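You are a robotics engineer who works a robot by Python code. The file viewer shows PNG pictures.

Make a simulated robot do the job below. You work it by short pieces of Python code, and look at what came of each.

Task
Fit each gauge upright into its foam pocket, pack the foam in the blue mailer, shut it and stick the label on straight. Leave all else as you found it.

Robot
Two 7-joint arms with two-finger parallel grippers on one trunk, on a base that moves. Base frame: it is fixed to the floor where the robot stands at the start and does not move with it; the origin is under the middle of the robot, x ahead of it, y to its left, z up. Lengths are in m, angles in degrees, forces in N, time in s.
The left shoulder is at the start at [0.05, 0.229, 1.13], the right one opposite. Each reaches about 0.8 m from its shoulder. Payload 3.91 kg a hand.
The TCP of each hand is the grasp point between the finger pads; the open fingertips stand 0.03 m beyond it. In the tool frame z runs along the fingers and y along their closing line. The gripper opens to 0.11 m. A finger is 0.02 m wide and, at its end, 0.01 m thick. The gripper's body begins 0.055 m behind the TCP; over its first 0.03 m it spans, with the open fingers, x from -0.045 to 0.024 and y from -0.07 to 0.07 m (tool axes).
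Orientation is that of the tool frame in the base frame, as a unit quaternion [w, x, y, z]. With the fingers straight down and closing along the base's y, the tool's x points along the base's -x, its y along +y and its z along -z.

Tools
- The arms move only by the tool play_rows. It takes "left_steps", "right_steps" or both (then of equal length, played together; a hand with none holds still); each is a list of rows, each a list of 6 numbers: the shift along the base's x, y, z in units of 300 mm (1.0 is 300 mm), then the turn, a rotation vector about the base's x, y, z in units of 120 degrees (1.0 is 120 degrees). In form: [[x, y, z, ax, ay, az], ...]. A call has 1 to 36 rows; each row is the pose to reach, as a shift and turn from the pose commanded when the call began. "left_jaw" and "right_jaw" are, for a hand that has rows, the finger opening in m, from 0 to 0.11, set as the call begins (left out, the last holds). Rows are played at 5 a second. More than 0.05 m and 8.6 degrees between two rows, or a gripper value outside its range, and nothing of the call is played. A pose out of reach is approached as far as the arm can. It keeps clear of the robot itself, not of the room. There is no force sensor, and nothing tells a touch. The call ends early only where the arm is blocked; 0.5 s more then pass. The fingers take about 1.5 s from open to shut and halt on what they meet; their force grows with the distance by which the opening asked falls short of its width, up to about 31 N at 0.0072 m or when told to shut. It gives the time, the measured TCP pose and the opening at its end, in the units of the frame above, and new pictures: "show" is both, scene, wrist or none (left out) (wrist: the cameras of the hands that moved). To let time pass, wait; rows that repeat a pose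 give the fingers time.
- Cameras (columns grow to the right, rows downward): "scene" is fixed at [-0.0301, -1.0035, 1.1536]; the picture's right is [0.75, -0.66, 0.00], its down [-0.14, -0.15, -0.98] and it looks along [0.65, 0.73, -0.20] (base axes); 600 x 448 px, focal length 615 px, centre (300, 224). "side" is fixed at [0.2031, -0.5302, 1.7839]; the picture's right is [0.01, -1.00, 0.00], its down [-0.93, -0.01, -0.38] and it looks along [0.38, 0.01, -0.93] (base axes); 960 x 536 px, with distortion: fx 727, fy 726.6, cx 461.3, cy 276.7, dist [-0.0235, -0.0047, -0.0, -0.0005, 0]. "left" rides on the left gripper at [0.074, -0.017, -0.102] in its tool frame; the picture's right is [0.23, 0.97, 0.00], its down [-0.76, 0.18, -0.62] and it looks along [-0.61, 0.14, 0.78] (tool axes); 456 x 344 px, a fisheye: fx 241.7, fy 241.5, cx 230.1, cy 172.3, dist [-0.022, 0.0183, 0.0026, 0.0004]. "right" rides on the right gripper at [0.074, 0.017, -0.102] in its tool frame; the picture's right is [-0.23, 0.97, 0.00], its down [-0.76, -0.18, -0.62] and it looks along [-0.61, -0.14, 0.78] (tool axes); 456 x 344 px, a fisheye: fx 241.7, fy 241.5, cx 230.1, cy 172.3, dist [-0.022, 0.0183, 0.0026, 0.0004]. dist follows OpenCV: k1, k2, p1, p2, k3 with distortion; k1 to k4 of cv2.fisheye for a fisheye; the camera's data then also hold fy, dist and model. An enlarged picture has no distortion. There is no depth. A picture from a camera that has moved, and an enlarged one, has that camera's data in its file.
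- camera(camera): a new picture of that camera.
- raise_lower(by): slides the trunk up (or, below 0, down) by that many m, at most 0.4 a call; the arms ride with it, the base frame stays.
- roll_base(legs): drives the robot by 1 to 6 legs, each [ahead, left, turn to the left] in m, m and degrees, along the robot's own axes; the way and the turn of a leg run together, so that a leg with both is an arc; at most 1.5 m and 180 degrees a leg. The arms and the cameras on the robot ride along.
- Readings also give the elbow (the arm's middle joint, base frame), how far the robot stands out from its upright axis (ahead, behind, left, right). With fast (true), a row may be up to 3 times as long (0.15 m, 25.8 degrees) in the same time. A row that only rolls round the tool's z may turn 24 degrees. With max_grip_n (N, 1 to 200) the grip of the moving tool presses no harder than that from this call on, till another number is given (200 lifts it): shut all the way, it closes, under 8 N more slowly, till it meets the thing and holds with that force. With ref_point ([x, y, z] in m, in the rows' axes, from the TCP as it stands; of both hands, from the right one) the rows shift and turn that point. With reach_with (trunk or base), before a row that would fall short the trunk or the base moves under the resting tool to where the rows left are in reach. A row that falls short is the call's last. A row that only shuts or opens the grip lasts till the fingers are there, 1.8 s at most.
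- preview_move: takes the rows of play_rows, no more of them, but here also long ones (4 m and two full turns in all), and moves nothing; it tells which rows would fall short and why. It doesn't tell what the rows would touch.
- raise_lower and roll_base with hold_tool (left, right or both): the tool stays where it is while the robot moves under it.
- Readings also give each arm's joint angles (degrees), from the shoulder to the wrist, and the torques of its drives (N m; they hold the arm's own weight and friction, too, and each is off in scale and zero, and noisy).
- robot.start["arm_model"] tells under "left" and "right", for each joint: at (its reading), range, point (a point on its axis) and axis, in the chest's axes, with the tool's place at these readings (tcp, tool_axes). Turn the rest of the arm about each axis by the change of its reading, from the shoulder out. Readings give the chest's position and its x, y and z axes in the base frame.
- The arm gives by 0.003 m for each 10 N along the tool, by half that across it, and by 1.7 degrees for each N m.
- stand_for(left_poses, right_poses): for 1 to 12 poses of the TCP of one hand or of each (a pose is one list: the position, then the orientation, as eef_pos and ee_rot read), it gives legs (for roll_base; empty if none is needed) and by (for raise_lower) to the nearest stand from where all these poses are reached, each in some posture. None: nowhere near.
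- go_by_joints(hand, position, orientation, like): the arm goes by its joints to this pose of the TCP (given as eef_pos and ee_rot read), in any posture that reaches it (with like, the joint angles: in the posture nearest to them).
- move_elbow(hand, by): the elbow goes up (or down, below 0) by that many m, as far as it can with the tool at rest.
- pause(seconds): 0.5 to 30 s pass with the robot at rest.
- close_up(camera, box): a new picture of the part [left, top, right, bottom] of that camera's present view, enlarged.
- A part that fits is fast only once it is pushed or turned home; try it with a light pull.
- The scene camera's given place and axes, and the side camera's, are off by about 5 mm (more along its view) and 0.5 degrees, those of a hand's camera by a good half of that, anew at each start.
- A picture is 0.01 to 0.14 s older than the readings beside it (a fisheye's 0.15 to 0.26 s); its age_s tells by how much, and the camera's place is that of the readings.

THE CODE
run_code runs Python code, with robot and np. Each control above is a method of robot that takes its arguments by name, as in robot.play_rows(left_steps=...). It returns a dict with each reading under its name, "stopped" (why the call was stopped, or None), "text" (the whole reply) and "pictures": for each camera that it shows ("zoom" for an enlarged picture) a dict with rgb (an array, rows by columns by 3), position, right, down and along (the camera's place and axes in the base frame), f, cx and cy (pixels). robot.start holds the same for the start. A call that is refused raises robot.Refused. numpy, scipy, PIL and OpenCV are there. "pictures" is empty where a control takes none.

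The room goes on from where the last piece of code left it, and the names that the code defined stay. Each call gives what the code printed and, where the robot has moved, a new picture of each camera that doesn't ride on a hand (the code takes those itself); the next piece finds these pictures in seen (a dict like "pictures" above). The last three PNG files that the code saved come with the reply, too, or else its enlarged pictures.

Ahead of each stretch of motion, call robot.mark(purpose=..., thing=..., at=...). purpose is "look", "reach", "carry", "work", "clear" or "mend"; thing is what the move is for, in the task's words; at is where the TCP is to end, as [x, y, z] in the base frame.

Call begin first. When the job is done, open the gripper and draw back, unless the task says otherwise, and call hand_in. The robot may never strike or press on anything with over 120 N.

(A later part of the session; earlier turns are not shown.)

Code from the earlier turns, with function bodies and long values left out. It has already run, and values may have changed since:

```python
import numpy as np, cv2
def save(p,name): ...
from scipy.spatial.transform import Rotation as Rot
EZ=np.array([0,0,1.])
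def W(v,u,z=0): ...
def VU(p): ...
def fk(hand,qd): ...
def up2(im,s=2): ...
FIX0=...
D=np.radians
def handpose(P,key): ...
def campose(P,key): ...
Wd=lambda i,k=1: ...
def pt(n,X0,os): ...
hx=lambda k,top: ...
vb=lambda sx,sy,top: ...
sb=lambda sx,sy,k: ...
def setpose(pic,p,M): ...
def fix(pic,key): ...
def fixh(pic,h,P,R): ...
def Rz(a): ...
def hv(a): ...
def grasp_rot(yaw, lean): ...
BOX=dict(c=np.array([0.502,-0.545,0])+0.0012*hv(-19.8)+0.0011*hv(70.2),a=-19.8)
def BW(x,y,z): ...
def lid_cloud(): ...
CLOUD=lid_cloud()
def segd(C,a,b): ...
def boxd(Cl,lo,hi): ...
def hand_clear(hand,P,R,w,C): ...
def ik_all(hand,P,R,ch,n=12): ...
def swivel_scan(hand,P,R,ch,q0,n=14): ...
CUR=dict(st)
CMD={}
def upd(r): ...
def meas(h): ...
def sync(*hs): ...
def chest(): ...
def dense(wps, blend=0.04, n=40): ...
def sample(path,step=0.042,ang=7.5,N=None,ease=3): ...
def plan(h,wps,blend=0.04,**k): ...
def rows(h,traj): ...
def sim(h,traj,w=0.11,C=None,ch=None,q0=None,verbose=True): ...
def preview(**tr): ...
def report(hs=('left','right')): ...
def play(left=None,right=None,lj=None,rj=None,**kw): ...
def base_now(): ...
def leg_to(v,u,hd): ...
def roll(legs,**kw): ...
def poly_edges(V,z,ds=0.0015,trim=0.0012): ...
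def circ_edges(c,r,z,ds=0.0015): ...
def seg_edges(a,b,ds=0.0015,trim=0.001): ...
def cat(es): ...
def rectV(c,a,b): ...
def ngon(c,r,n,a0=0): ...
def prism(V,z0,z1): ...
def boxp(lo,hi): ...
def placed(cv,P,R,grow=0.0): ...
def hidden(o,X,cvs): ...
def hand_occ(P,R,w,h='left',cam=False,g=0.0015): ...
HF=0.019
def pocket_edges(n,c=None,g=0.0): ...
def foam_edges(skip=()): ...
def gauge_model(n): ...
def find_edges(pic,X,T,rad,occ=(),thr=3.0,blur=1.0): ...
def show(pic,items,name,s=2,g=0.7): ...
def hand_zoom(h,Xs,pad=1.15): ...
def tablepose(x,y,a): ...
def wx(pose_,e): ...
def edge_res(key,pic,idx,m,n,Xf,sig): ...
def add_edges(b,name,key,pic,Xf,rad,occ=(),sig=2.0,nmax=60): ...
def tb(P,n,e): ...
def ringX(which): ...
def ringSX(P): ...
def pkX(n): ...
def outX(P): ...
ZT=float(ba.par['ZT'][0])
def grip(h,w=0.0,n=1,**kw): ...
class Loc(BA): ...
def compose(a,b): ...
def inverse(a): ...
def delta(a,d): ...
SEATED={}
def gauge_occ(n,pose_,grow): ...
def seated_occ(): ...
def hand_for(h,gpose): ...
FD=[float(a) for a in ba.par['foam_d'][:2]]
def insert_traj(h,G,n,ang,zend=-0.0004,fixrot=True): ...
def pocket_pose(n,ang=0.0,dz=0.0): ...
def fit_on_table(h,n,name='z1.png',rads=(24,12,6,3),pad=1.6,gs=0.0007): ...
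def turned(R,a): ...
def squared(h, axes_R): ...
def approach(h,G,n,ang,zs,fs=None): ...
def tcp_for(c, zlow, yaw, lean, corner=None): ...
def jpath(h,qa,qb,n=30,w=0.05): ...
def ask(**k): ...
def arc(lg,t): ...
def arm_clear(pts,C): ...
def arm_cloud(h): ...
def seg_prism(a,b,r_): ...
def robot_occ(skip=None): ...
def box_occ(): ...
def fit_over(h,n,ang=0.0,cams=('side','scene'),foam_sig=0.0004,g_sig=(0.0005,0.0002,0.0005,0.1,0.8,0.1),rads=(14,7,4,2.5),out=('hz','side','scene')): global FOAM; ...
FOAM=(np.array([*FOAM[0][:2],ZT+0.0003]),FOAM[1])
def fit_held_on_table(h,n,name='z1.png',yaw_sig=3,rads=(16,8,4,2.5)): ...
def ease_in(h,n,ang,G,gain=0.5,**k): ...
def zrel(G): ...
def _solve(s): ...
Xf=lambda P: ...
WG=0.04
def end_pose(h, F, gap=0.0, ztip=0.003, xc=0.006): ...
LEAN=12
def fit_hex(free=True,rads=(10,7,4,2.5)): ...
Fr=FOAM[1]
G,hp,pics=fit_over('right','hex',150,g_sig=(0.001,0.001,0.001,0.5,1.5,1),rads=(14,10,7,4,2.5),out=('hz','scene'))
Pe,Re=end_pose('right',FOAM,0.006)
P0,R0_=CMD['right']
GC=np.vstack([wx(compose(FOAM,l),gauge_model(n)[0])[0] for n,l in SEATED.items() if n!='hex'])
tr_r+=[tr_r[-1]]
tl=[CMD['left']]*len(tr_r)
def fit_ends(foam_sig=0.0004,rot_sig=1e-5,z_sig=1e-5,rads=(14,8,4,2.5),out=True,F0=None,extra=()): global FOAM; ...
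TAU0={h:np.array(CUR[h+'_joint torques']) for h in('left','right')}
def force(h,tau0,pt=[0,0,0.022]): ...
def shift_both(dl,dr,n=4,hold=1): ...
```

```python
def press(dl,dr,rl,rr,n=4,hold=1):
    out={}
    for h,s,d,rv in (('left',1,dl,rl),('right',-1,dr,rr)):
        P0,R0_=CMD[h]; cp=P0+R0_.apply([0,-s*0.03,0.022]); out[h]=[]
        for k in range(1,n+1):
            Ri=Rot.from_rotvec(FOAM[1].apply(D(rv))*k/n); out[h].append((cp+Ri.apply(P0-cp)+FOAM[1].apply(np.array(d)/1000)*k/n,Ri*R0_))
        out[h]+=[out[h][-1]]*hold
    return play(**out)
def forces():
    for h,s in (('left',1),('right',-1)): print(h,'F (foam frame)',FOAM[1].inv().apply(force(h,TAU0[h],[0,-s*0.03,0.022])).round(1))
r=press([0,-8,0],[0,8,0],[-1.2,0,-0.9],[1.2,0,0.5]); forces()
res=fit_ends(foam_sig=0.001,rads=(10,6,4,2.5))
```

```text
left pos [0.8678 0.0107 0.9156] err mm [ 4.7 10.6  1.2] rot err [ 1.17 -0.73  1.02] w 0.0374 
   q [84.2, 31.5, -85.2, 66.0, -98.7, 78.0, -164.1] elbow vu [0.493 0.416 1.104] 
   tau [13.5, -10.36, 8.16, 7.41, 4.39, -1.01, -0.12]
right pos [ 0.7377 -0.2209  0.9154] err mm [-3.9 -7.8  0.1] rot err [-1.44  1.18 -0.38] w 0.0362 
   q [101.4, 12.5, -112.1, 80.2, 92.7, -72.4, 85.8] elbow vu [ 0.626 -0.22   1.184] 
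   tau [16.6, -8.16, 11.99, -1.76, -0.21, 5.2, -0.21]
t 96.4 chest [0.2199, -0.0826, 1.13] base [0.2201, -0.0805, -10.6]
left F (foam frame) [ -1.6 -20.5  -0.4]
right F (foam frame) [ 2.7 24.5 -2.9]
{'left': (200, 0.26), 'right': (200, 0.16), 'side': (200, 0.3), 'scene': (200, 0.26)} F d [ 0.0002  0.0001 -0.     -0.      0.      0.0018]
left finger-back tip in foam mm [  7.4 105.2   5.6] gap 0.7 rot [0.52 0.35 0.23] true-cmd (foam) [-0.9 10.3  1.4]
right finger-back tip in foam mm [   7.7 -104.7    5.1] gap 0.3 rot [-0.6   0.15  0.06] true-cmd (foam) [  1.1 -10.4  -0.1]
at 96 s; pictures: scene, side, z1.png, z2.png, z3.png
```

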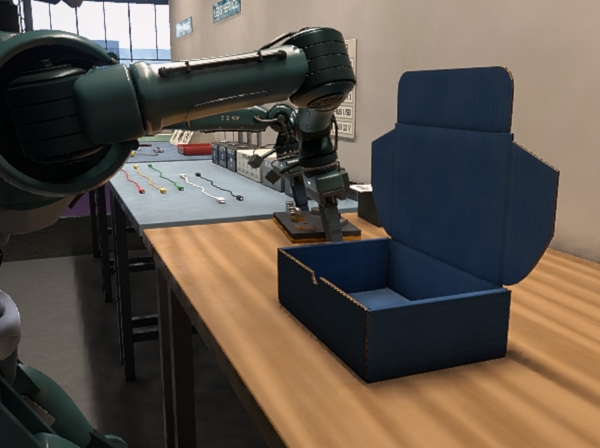

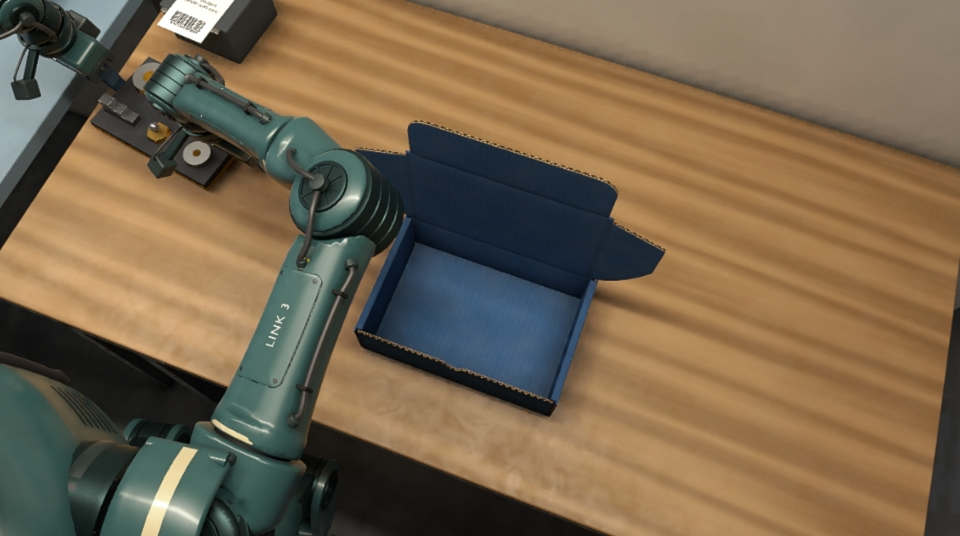

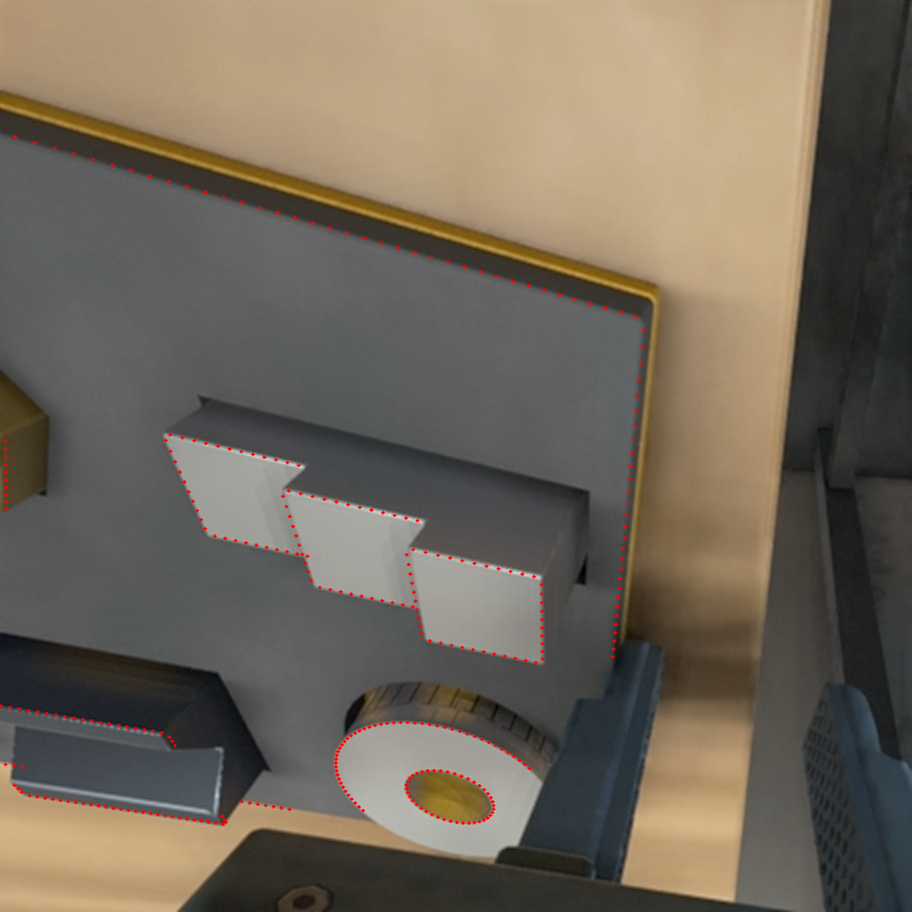

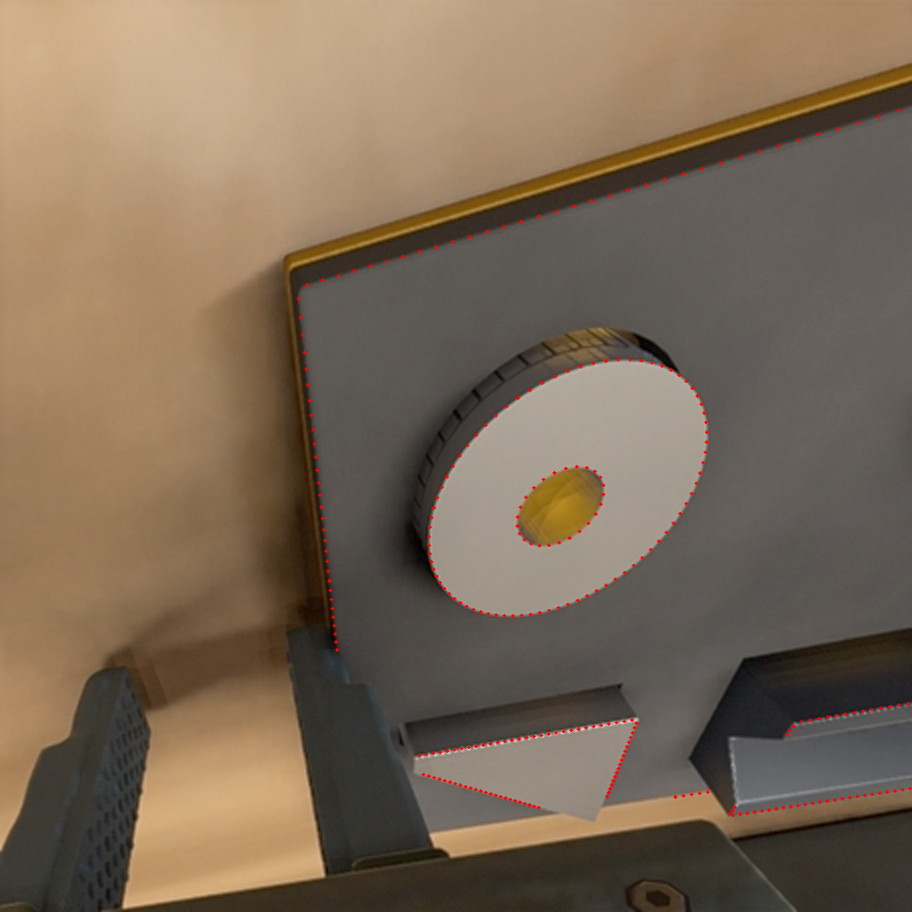

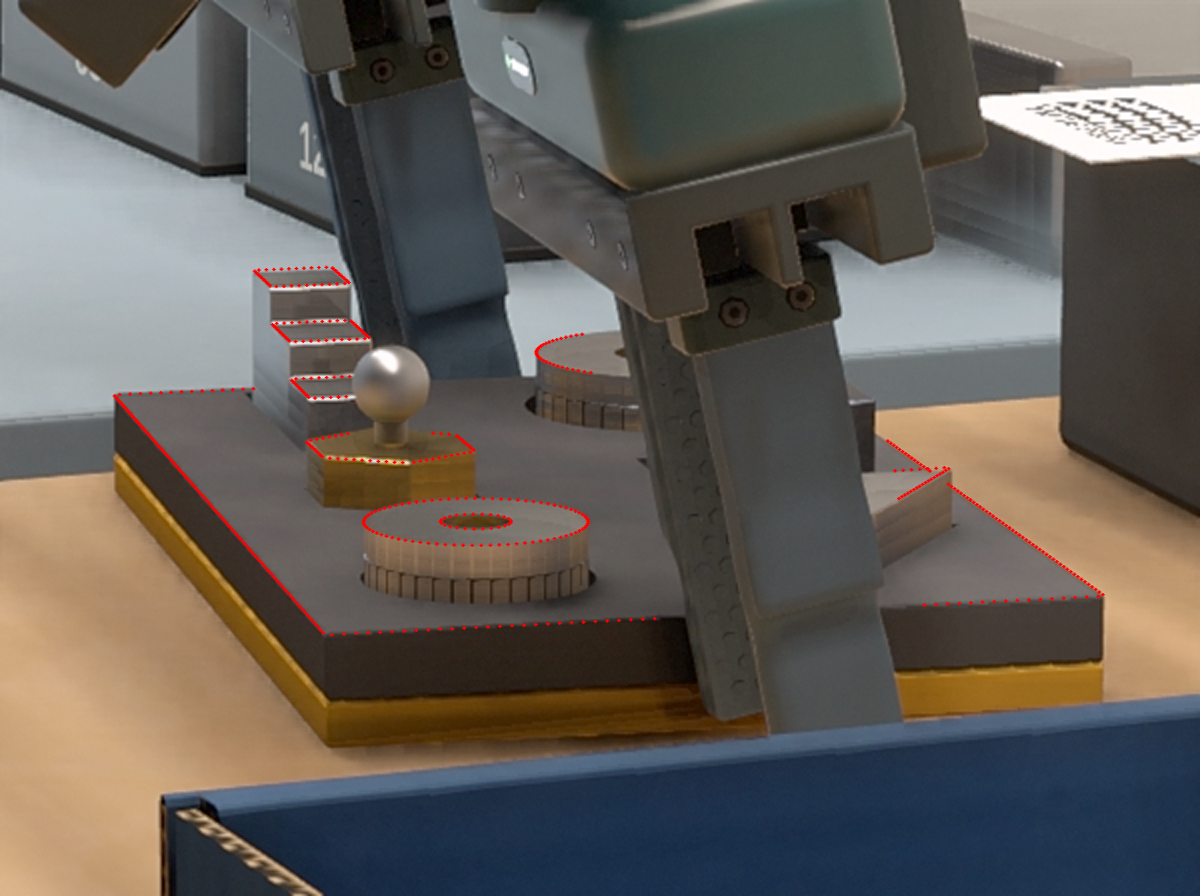

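```python
robot.mark(purpose='carry',thing='foam',at=BW(0.014,-0.134,0.919).tolist())
r=shift_both([0,0,14],[0,0,14],4,hold=2); forces()
F_guess=(FOAM[0]+[0,0,0.011],FOAM[1])
res=fit_ends(foam_sig=0.002,rot_sig=D(1),z_sig=0.003,rads=(24,16,10,6,4,2.5),F0=F_guess)
print(FOAM[0][2]-ZT,np.degrees(FOAM[1].as_euler('ZYX')))
```

```text
left pos [0.8663 0.0115 0.9241] err mm [ 3.2 11.4 -4.3] rot err [ 1.76 -0.77  0.96] w 0.0374 
   q [85.3, 31.6, -85.2, 66.5, -98.6, 79.4, -163.8] elbow vu [0.495 0.416 1.107] 
   tau [18.71, -10.68, 11.05, 7.27, 4.58, -1.66, -0.05]
right pos [ 0.7394 -0.2215  0.9232] err mm [-2.2 -8.4 -6.1] rot err [-1.54  1.2  -0.53] w 0.0368 
   q [102.9, 12.2, -112.6, 80.0, 94.3, -72.8, 85.3] elbow vu [ 0.625 -0.22   1.191] 
   tau [20.3, -6.88, 13.88, -1.72, -0.08, 4.66, -0.16]
t 97.8 chest [0.2231, -0.0825, 1.1298] base [0.2201, -0.0804, -10.6]
left F (foam frame) [ -0.6 -20.7   8. ]
right F (foam frame) [-0.  20.7  6.3]
{'left': (200, 0.37), 'right': (200, 0.31), 'side': (200, 0.26), 'scene': (200, 0.24)} F d [ 0.0012  0.0011 -0.003   0.0002  0.0035  0.0067]
left finger-back tip in foam mm [  7.5 104.8   5.3] gap 0.3 rot [1.08 0.23 0.03] true-cmd (foam) [-0.9 11.2 -4.7]
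right finger-back tip in foam mm [  10.4 -103.7    2.8] gap -0.8 rot [-0.69 -0.08 -0.35] true-cmd (foam) [ 5.  -7.9 -8.1]
0.008480259177012561 [-28.929    0.1805  -0.0889]
at 98 s; pictures: scene, side, z1.png, z2.png, z3.png
```

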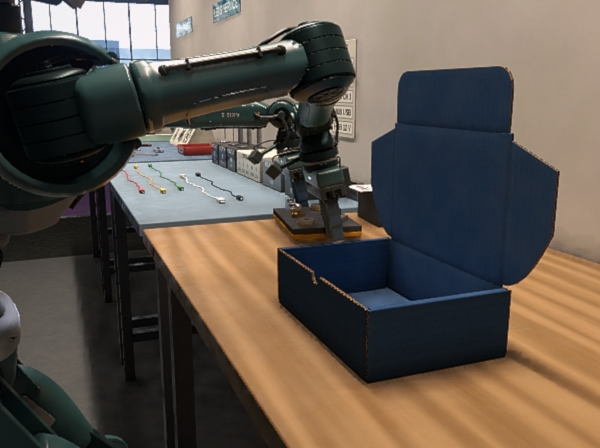

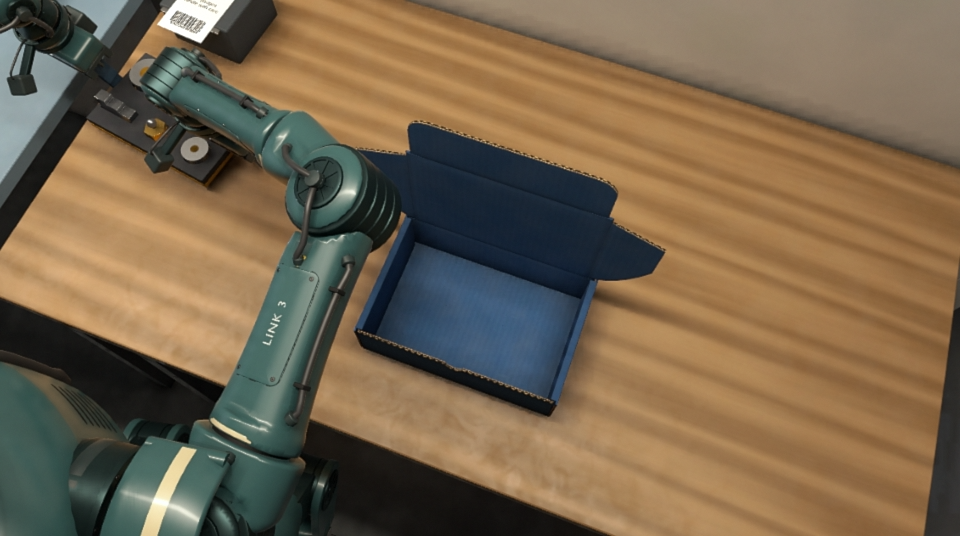

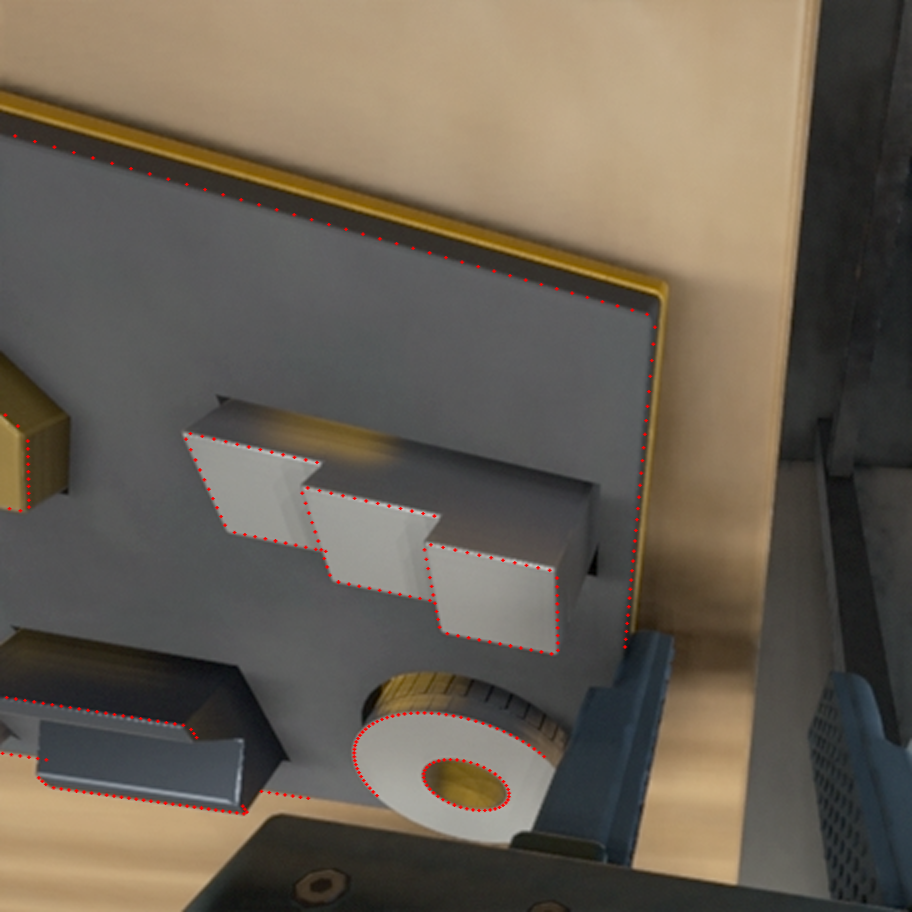

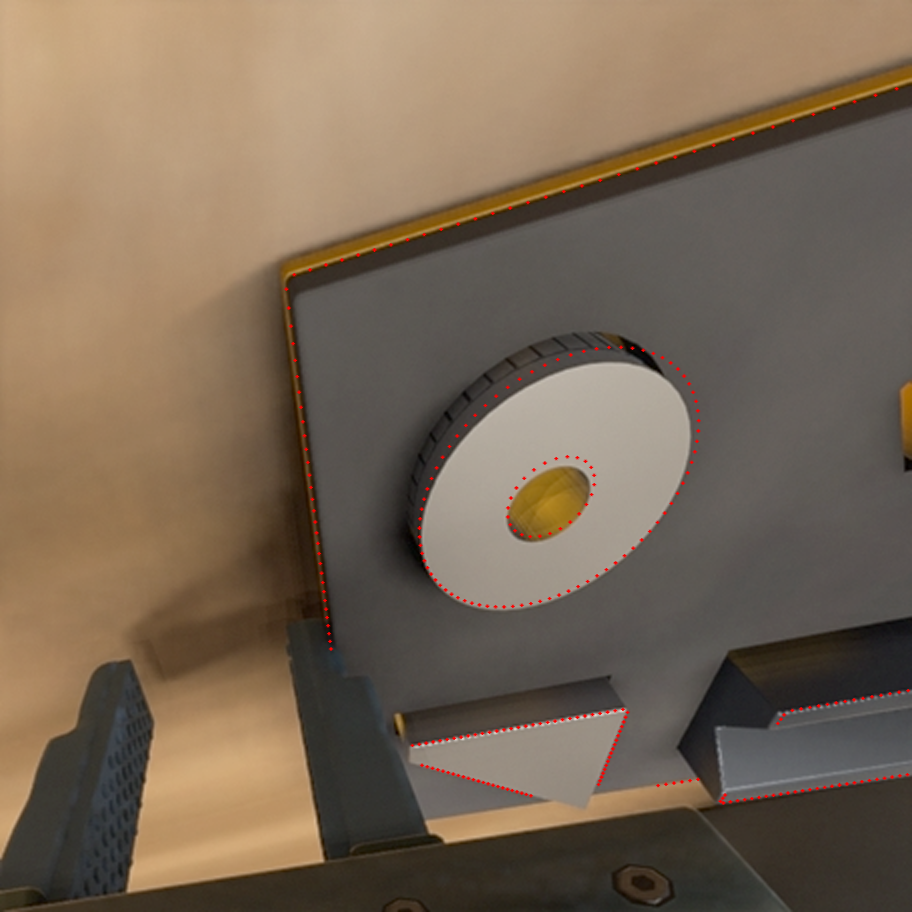

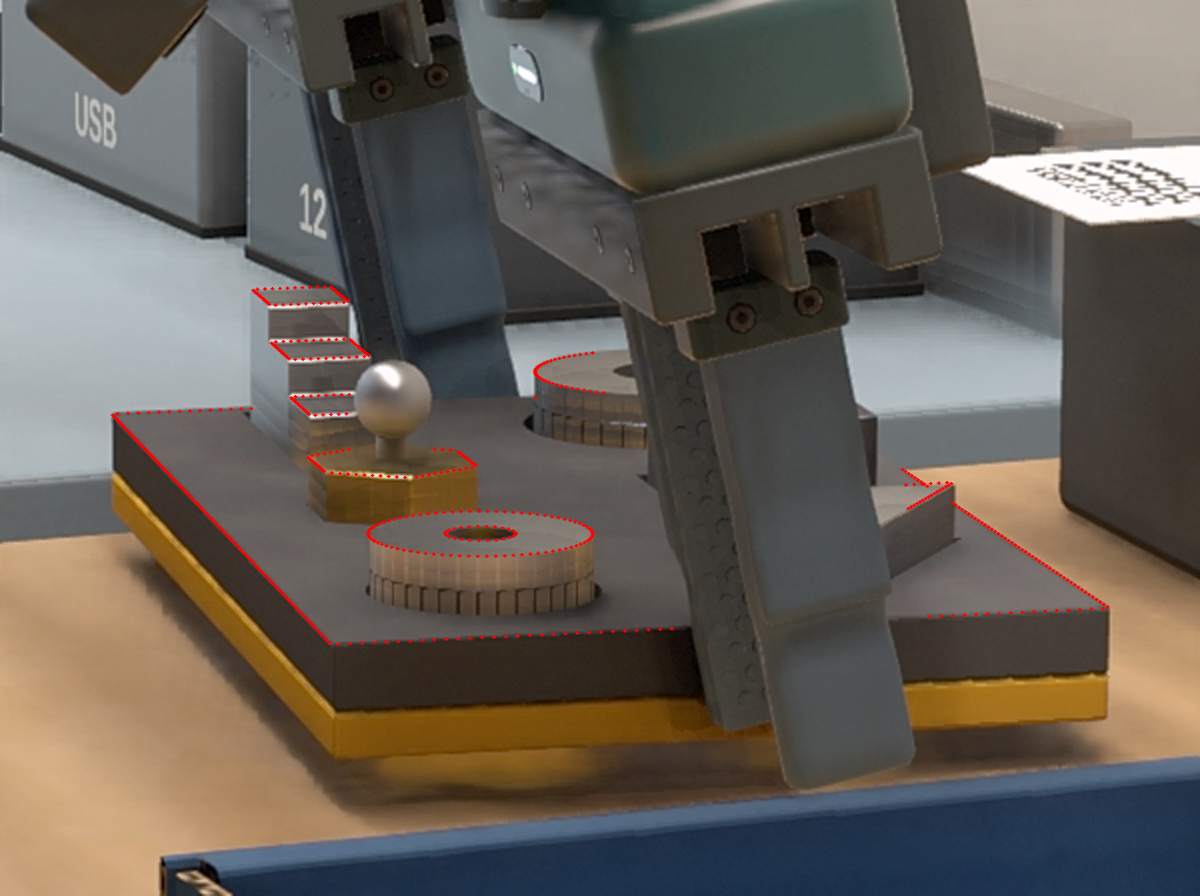

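```python
import inspect
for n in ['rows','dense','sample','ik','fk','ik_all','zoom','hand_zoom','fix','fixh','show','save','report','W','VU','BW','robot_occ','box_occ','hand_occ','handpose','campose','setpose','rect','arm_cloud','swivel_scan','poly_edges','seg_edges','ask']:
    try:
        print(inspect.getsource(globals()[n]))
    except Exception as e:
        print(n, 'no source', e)
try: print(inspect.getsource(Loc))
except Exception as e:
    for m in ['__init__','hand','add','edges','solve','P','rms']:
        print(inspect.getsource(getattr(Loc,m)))
print(CUR)
a=robot.camera(camera='side')['pictures']['side']; b=robot.camera(camera='scene')['pictures']['scene']
save(a['rgb'],'z1.png'); save(up2(b['rgb']),'z2.png')
```

```text
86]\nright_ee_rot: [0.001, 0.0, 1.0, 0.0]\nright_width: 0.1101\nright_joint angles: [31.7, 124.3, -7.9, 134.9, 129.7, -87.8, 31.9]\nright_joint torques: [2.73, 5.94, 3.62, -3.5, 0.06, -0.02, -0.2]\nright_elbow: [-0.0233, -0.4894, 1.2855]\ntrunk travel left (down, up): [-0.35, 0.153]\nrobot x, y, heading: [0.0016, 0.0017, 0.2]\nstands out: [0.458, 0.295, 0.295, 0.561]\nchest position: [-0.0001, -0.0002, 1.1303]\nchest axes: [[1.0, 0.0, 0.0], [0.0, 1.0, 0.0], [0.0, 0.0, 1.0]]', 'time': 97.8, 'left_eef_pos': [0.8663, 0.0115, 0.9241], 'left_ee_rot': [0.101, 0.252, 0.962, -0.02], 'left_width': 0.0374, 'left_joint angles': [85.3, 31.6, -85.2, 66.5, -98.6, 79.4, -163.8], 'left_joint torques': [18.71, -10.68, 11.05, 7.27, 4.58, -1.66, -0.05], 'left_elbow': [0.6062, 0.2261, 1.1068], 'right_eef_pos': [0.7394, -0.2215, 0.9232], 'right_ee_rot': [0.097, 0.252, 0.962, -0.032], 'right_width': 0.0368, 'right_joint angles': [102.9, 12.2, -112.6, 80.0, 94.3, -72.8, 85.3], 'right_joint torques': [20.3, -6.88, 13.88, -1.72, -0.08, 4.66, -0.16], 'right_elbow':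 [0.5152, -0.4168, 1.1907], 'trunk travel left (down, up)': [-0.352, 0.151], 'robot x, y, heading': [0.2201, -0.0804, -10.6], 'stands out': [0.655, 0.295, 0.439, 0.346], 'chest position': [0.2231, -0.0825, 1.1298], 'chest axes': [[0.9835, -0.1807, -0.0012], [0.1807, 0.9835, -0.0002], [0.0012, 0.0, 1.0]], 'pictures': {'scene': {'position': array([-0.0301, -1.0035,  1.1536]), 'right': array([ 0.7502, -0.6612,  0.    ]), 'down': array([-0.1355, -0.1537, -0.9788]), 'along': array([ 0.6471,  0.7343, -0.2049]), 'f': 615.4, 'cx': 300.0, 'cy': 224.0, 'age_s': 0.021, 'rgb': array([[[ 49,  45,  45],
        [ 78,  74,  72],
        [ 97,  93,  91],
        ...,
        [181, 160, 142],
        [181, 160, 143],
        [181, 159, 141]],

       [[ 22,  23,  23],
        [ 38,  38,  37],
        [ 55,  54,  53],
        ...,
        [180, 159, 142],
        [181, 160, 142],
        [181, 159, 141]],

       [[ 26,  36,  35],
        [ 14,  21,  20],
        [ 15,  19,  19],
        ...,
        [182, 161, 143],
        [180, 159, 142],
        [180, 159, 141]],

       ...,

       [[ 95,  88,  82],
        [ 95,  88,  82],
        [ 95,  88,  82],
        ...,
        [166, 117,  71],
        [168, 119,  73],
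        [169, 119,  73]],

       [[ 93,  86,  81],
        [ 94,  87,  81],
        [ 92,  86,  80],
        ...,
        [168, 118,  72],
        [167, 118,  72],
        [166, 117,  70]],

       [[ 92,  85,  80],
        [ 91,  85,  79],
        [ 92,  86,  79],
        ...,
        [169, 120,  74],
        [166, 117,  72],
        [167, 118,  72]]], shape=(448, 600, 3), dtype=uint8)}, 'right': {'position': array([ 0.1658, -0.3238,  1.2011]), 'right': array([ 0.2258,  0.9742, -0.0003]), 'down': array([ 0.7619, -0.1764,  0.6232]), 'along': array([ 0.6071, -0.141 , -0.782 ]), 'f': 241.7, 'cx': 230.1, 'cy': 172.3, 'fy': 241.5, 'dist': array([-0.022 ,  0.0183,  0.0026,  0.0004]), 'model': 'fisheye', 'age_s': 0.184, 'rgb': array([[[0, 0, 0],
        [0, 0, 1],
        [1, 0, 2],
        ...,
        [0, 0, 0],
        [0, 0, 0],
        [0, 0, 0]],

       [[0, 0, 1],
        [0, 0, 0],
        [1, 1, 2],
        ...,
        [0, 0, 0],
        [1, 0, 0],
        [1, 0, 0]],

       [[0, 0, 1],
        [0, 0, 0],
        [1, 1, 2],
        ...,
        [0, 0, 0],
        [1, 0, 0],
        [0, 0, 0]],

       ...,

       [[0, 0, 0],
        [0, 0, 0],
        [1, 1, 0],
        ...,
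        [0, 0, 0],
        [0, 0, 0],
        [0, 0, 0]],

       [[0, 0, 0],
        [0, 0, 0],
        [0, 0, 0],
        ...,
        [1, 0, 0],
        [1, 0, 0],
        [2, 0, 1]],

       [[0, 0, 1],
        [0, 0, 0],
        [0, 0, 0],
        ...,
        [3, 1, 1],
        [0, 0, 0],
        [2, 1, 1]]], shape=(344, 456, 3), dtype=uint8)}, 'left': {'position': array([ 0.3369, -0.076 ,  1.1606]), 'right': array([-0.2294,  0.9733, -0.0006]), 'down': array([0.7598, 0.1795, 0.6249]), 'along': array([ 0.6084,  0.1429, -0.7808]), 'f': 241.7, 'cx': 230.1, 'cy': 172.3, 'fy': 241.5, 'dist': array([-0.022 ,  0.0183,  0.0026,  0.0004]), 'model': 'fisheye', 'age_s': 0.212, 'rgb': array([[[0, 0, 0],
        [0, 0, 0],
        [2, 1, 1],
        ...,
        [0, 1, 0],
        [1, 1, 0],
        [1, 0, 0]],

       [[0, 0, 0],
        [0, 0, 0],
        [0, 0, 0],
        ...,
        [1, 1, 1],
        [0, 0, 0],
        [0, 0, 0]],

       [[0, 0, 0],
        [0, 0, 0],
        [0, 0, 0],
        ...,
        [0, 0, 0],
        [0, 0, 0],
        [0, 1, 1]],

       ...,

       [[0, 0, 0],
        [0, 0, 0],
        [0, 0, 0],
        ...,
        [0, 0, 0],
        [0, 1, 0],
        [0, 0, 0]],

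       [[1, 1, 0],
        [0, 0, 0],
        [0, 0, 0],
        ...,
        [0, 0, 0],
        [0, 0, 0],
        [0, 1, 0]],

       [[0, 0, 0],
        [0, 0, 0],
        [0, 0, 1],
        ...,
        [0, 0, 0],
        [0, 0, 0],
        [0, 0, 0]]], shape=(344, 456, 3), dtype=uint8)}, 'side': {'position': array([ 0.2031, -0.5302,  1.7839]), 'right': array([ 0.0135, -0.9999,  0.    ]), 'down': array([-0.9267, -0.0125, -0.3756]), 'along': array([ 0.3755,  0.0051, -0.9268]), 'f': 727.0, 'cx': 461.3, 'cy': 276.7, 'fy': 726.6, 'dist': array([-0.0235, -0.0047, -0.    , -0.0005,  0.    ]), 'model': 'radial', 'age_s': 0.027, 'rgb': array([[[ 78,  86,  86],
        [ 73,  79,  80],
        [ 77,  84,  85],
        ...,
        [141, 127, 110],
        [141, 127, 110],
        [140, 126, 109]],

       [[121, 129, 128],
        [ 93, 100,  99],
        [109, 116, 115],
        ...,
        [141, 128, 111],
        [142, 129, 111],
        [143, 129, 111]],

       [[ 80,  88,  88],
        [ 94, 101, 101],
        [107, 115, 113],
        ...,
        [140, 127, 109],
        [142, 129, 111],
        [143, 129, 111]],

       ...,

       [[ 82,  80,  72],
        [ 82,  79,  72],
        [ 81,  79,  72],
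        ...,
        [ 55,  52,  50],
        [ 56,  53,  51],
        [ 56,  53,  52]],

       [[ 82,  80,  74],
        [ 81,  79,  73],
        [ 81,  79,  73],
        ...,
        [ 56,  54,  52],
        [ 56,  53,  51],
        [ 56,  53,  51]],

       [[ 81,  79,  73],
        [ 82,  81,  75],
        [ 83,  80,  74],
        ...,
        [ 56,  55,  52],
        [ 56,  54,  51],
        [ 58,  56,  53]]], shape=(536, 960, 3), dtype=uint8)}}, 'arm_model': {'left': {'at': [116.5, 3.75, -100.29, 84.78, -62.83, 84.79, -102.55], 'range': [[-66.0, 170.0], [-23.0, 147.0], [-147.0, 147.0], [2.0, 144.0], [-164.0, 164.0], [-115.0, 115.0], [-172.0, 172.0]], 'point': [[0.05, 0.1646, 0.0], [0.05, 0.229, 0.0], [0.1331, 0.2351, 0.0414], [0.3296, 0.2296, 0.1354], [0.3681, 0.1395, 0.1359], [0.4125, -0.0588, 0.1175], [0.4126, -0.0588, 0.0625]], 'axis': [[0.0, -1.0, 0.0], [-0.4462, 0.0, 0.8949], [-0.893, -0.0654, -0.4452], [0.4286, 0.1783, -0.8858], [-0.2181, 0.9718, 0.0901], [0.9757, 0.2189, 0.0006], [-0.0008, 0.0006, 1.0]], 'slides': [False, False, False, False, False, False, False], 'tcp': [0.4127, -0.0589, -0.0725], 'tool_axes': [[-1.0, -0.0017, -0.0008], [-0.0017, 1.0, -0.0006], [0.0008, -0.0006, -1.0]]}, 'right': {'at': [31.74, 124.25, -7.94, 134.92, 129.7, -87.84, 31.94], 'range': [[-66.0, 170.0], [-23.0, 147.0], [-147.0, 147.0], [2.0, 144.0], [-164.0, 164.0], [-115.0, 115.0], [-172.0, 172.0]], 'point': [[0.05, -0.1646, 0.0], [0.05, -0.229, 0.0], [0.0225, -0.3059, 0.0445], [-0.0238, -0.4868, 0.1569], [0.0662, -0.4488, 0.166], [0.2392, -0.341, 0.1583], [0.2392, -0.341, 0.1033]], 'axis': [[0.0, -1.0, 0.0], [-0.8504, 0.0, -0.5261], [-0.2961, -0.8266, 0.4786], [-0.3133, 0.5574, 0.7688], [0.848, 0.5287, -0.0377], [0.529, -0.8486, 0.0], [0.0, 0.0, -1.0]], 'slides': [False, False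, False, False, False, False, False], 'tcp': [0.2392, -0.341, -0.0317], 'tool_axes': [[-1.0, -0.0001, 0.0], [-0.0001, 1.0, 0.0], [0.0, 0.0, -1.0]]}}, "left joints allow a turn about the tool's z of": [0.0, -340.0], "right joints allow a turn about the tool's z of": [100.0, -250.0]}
at 98 s; pictures: z1.png, z2.png
```

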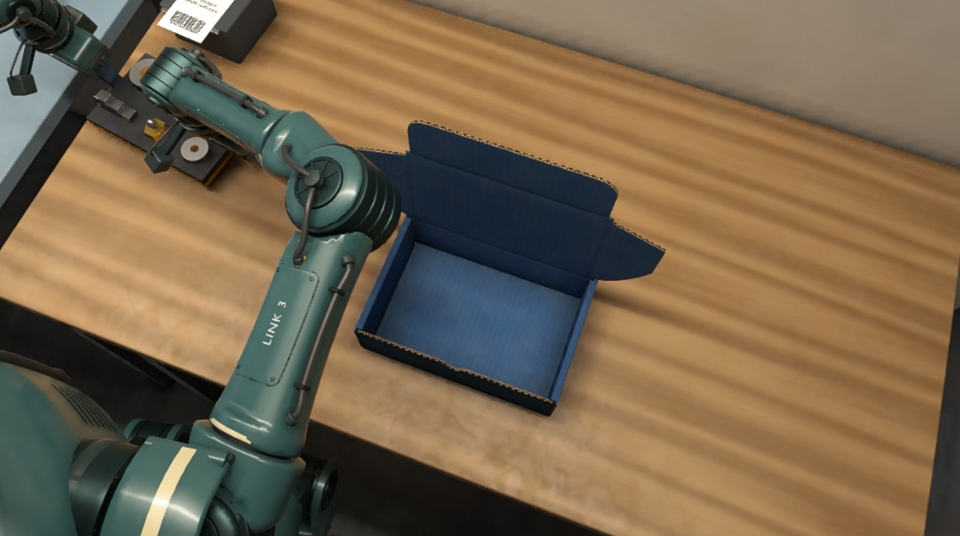

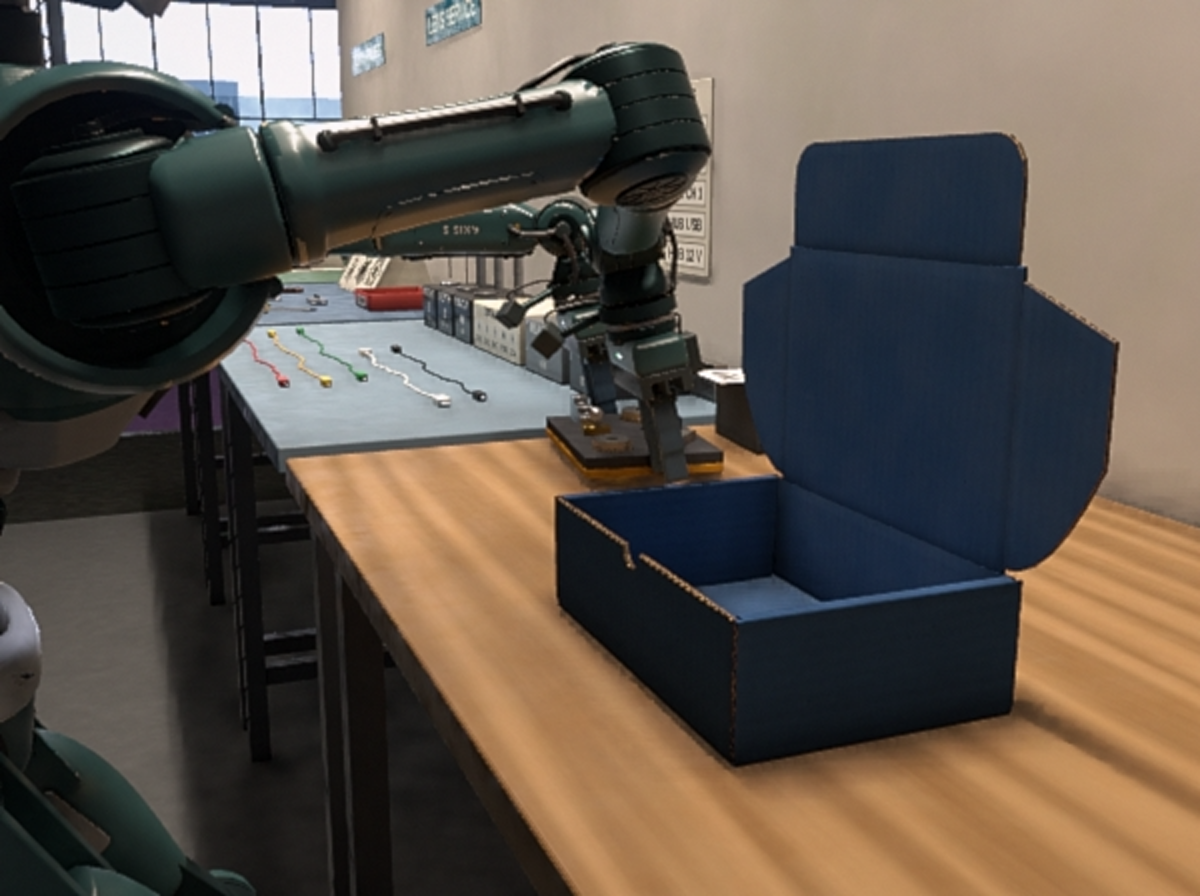

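```python
REL={h:compose(inverse(FOAM),CMD[h]) for h in CMD}
RELM={h:compose(inverse(FOAM),meas(h)) for h in CMD}
print('foam vu',VU(FOAM[0]),FOAM[1].as_euler('xyz',degrees=True))
for h in REL: print(h,REL[h][0].round(4),RELM[h][0].round(4))
def FP(v,u,z,hd): return W(v,u,z),Rz(-19.6+hd)
def fpath(F0,wps,blend=0.04,step=0.02,ang=3,ease=3): return sample(dense([F0]+list(wps),blend),step=step,ang=ang,ease=ease)
def hands(fp,rel=None): rel=rel or REL; return {h:[compose(F,rel[h]) for F in fp] for h in rel}
p,hd=base_now(); print('base',VU(p),hd+19.6)
def relbase(p,hd,a,l,z,rh): return p+Rz(hd).apply([a,l,0])+z*EZ,Rz(hd+rh)
ST=(0.26,-0.18,0.0)
F1=relbase(p,hd,0.37,0.165,0.897,0.0); print('F1',VU(F1[0]))
fp1=fpath(FOAM,[F1]); tr=hands(fp1,RELM); q1={h:sim(h,tr[h],0.04) for h in tr}
lg=leg_to(*ST); print(lg)
for t in (0.5,1.0):
    pb,hb=arc(lg,t); Fm=relbase(pb,hb,0.37,0.165,0.897,0.0); chm=(pb+1.13*EZ,Rz(hb).as_matrix()); print(t,'base',VU(pb),'foam',VU(Fm[0]))
    for h in tr: sim(h,[compose(Fm,RELM[h])],0.04,ch=chm,q0=q1[h])
F2=Fm
FB=(BW(0.008,0,0.8838),Rz(BOX['a']))
fp2=fpath(F2,[(F2[0]+[0,0,0.10],F2[1]),(BW(-0.02,0.05,0.997),FB[1]),(BW(0.006,0,0.975),FB[1]),FB]); tr=hands(fp2,RELM)
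q2={h:sim(h,tr[h],0.04,ch=chm,q0=q1[h]) for h in tr}
print(len(CLOUD), VU(CLOUD.min(0)),CLOUD[:,2].min(),CLOUD[:,2].max())
```

```text
foam vu [0.791  0.1699 0.8886] [ -0.0889   0.1805 -28.929 ]
left [0.0023 0.1217 0.04  ] [-0.0004  0.1332  0.0357]
right [-0.001  -0.1237  0.0406] [ 0.0012 -0.1321  0.0344]
base [ 0.2343 -0.0019  0.    ] 9.000000000000002
F1 [0.574  0.2189 0.897 ]
left 14 rows; ik err 0.0002 {'fing': (0.438, 0), 'body': (0.42, 0), 'neck': (0.431, 0), 'cam': (0.44, 0), 'upper': (0.536, 0), 'fore': (0.434, 0), 'wrist': (0.404, 0), 'elbow': (0.585, 0)} 
  qmin [  84.   34.  -86.   70. -102.   80. -161.] qmax [  85.   78.  -85.  132.  -99.   83. -126.] end [  84.   78.  -85.  132. -102.   83. -126.] elbow [0.288 0.539 1.121]
right 14 rows; ik err 0.0002 {'fing': (0.178, 0), 'body': (0.158, 0), 'neck': (0.17, 0), 'cam': (0.196, 0), 'upper': (0.067, 0), 'fore': (0.071, 0), 'wrist': (0.16, 0), 'elbow': (0.05, 0)} 
  qmin [ 103.    7. -113.   82.   90.  -73.   86.] qmax [ 108.   13. -109.  110.   94.  -71.  102.] end [ 108.    7. -109.  110.   90.  -72.  102.] elbow [ 0.619 -0.19   1.222]
[0.011642747016494077, -0.17974226091035617, -9.000000000000002]
0.5 base [ 0.2507 -0.0904  0.    ] foam [0.6066 0.1031 0.897 ]
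left 1 rows; ik err 0.0000 {'fing': (0.392, 0), 'body': (0.369, 0), 'neck': (0.391, 0), 'cam': (0.414, 0), 'upper': (0.451, 0), 'fore': (0.398, 0), 'wrist': (0.38, 0), 'elbow': (0.658, 0)} 
  qmin [  83.   77.  -85.  131. -102.   83. -126.] qmax [  83.   77.  -85.  131. -102.   83. -126.] end [  83.   77.  -85.  131. -102.   83. -126.] elbow [0.347 0.446 1.122]
right 1 rows; ik err 0.0000 {'fing': (0.152, 0), 'body': (0.126, 0), 'neck': (0.159, 0), 'cam': (0.186, 0), 'upper': (0.085, 0), 'fore': (0.092, 0), 'wrist': (0.152, 0), 'elbow': (0.059, 0)} 
  qmin [ 108.    7. -109.  109.   90.  -71.  102.] qmax [ 108.    7. -109.  109.   90.  -71.  102.] end [ 108.    7. -109.  109.   90.  -71.  102.] elbow [ 0.615 -0.309  1.221]
1.0 base [ 0.26 -0.18  0.  ] foam [ 0.63  -0.015  0.897]
left 1 rows; ik err 0.0000 {'fing': (0.272, 0), 'body': (0.245, 0), 'neck': (0.272, 0), 'cam': (0.297, 0), 'upper': (0.371, 0), 'fore': (0.281, 0), 'wrist': (0.266, 0), 'elbow': (0.551, 0)} 
  qmin [  83.   77.  -85.  131. -102.   83. -126.] qmax [  83.   77.  -85.  131. -102.   83. -126.] end [  83.   77.  -85.  131. -102.   83. -126.] elbow [0.398 0.347 1.122]
right 1 rows; ik err 0.0000 {'fing': (0.035, 0), 'body': (0.033, 0), 'neck': (0.078, 0), 'cam': (0.091, 0), 'upper': (0.093, 0), 'fore': (0.098, 0), 'wrist': (0.085, 0), 'elbow': (0.068, 0)} 
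  qmin [ 108.    7. -109.  109.   90.  -71.  102.] qmax [ 108.    7. -109.  109.   90.  -71.  102.] end [ 108.    7. -109.  109.   90.  -71.  102.] elbow [ 0.606 -0.427  1.221]
left 28 rows; ik err 0.0001 {'fing': (0.0, 23), 'body': (0.014, 27), 'neck': (0.042, 27), 'cam': (0.027, 27), 'upper': (0.237, 27), 'fore': (0.076, 27), 'wrist': (0.045, 27), 'elbow': (0.224, 23)} 
  qmin [  84.   11.  -93.  103. -104.   84. -127.] qmax [ 98.  77. -77. 131. -88.  99. -88.] end [  88.   11.  -93.  103. -104.   88.  -88.] elbow [0.618 0.087 1.121]
right 28 rows; ik err 0.0001 {'fing': (0.0, 23), 'body': (0.013, 27), 'neck': (0.041, 27), 'cam': (0.026, 27), 'upper': (0.095, 0), 'fore': (0.074, 27), 'wrist': (0.047, 27), 'elbow': (0.069, 0)} 
  qmin [ 109.    7. -116.  108.   80.  -86.   53.] qmax [ 121.   71. -100.  128.  102.  -72.  101.] end [ 109.   70. -116.  124.   80.  -73.   55.] elbow [ 0.43  -0.694  1.161]
615 [ 0.6112 -0.5695  0.955 ] 0.955 1.183
at 98 s; pictures: none, as the robot has not moved
```

```python
F1=relbase(*base_now(),0.375,0.155,0.895,0.0)
fp1=fpath(FOAM,[(FOAM[0]+(F1[0]-FOAM[0])*0.15+[0,0,0.005],FOAM[1]),F1],step=0.018,ang=2); tr=hands(fp1)
print(len(fp1)); r=preview(**tr)
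if 'short' not in r['text'] or 'no row' in r['text'].lower():
    robot.mark(purpose='carry',thing='foam',at=[float(a) for a in tr['right'][-1][0]])
    for h in tr: tr[h]+= [tr[h][-1]]
    play(**tr); FOAM=F1
    for h in CMD: print(h,'meas in foam frame',(compose(inverse(FOAM),meas(h))[0]*1000).round(1),'was',(RELM[h][0]*1000).round(1),np.degrees((FOAM[1].inv()*meas(h)[1]*RELM[h][1].inv()).as_rotvec()).round(2))
```

```text
14
preview: every row is in reach
left pos [0.6445 0.133  0.9321] err mm [ 2.7 10.8 -2.9] rot err [ 2.24 -0.26  1.08] w 0.0364 
   q [81.4, 73.9, -83.5, 130.3, -103.6, 84.6, -123.6] elbow vu [0.304 0.536 1.118] 
   tau [9.45, -7.71, 9.46, 6.16, 3.32, -5.24, -0.08]
right pos [ 0.5927 -0.1277  0.932 ] err mm [-0.8 -9.3 -3.6] rot err [-2.31  0.88 -0.74] w 0.0358 
   q [108.1, 8.6, -109.2, 109.9, 90.2, -72.0, 100.8] elbow vu [ 0.617 -0.199  1.223] 
   tau [14.71, -5.41, 15.89, -3.19, -1.45, 5.66, -0.12]
t 101.0 chest [0.2207, -0.0821, 1.1323] base [0.2201, -0.0804, -10.6]
left meas in foam frame [  2.9 132.8  37.1] was [ -0.4 133.2  35.7] [ 0.34 -0.02  0.11]
right meas in foam frame [  -0.1 -133.    37. ] was [   1.2 -132.1   34.4] [-0.51  0.13 -0.21]
at 101 s; pictures: scene, side
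```

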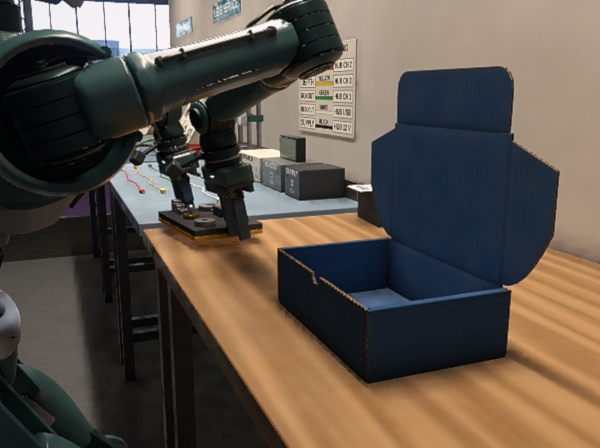

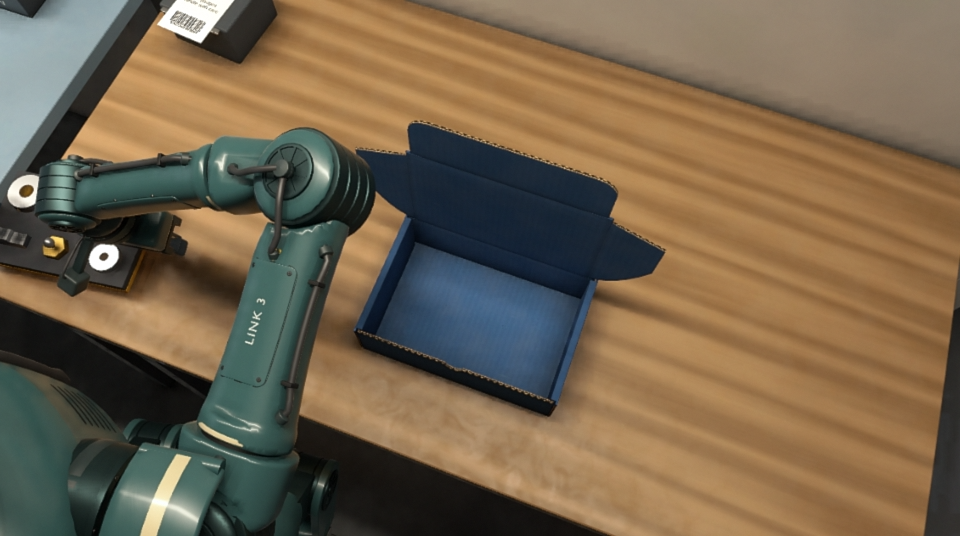

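```python
def foam_from_hands():
    Fs=[compose(meas(h),inverse(RELM[h])) for h in ('left','right')]
    pl,pr=[meas(h)[0] for h in ('left','right')]; ml,mr=RELM['left'][0],RELM['right'][0]
    Rm=Rot.concatenate([Fs[0][1],Fs[1][1]]).mean(); a=Rm.apply(ml-mr); b=pl-pr; ax=np.cross(a,b)/np.linalg.norm(a)/np.linalg.norm(b)
    Rm=Rot.from_rotvec(ax)*Rm; return (pl+pr)/2-Rm.apply((ml+mr)/2),Rm
F0=foam_from_hands(); print(VU(F0[0]),F0[1].as_euler('xyz',degrees=True))
res=fit_ends(0.002,D(1),0.002,rads=(7,5,3,2.5),F0=F0)
print(VU(FOAM[0]),FOAM[1].as_euler('xyz',degrees=True))
```

```text
[0.5815 0.2093 0.897 ] [ -0.261    0.0542 -11.5934]
{'left': (200, 0.38), 'right': (200, 0.12), 'side': (174, 0.12), 'scene': (200, 0.25)} F d [-0.0004 -0.0004 -0.0004  0.0026 -0.002   0.0089]
left finger-back tip in foam mm [  7.4 104.8   5.3] gap 0.4 rot [1.46 0.23 0.56] true-cmd (foam) [ 0.5  9.3 -3.1]
right finger-back tip in foam mm [   7.7 -104.8    5.1] gap 0.3 rot [-1.12  0.28 -0.11] true-cmd (foam) [ 2.1 -9.6 -3.8]
[0.5813 0.2087 0.8966] [ -0.0907  -0.0279 -11.0824]
at 101 s; pictures: z1.png, z2.png, z3.png
```

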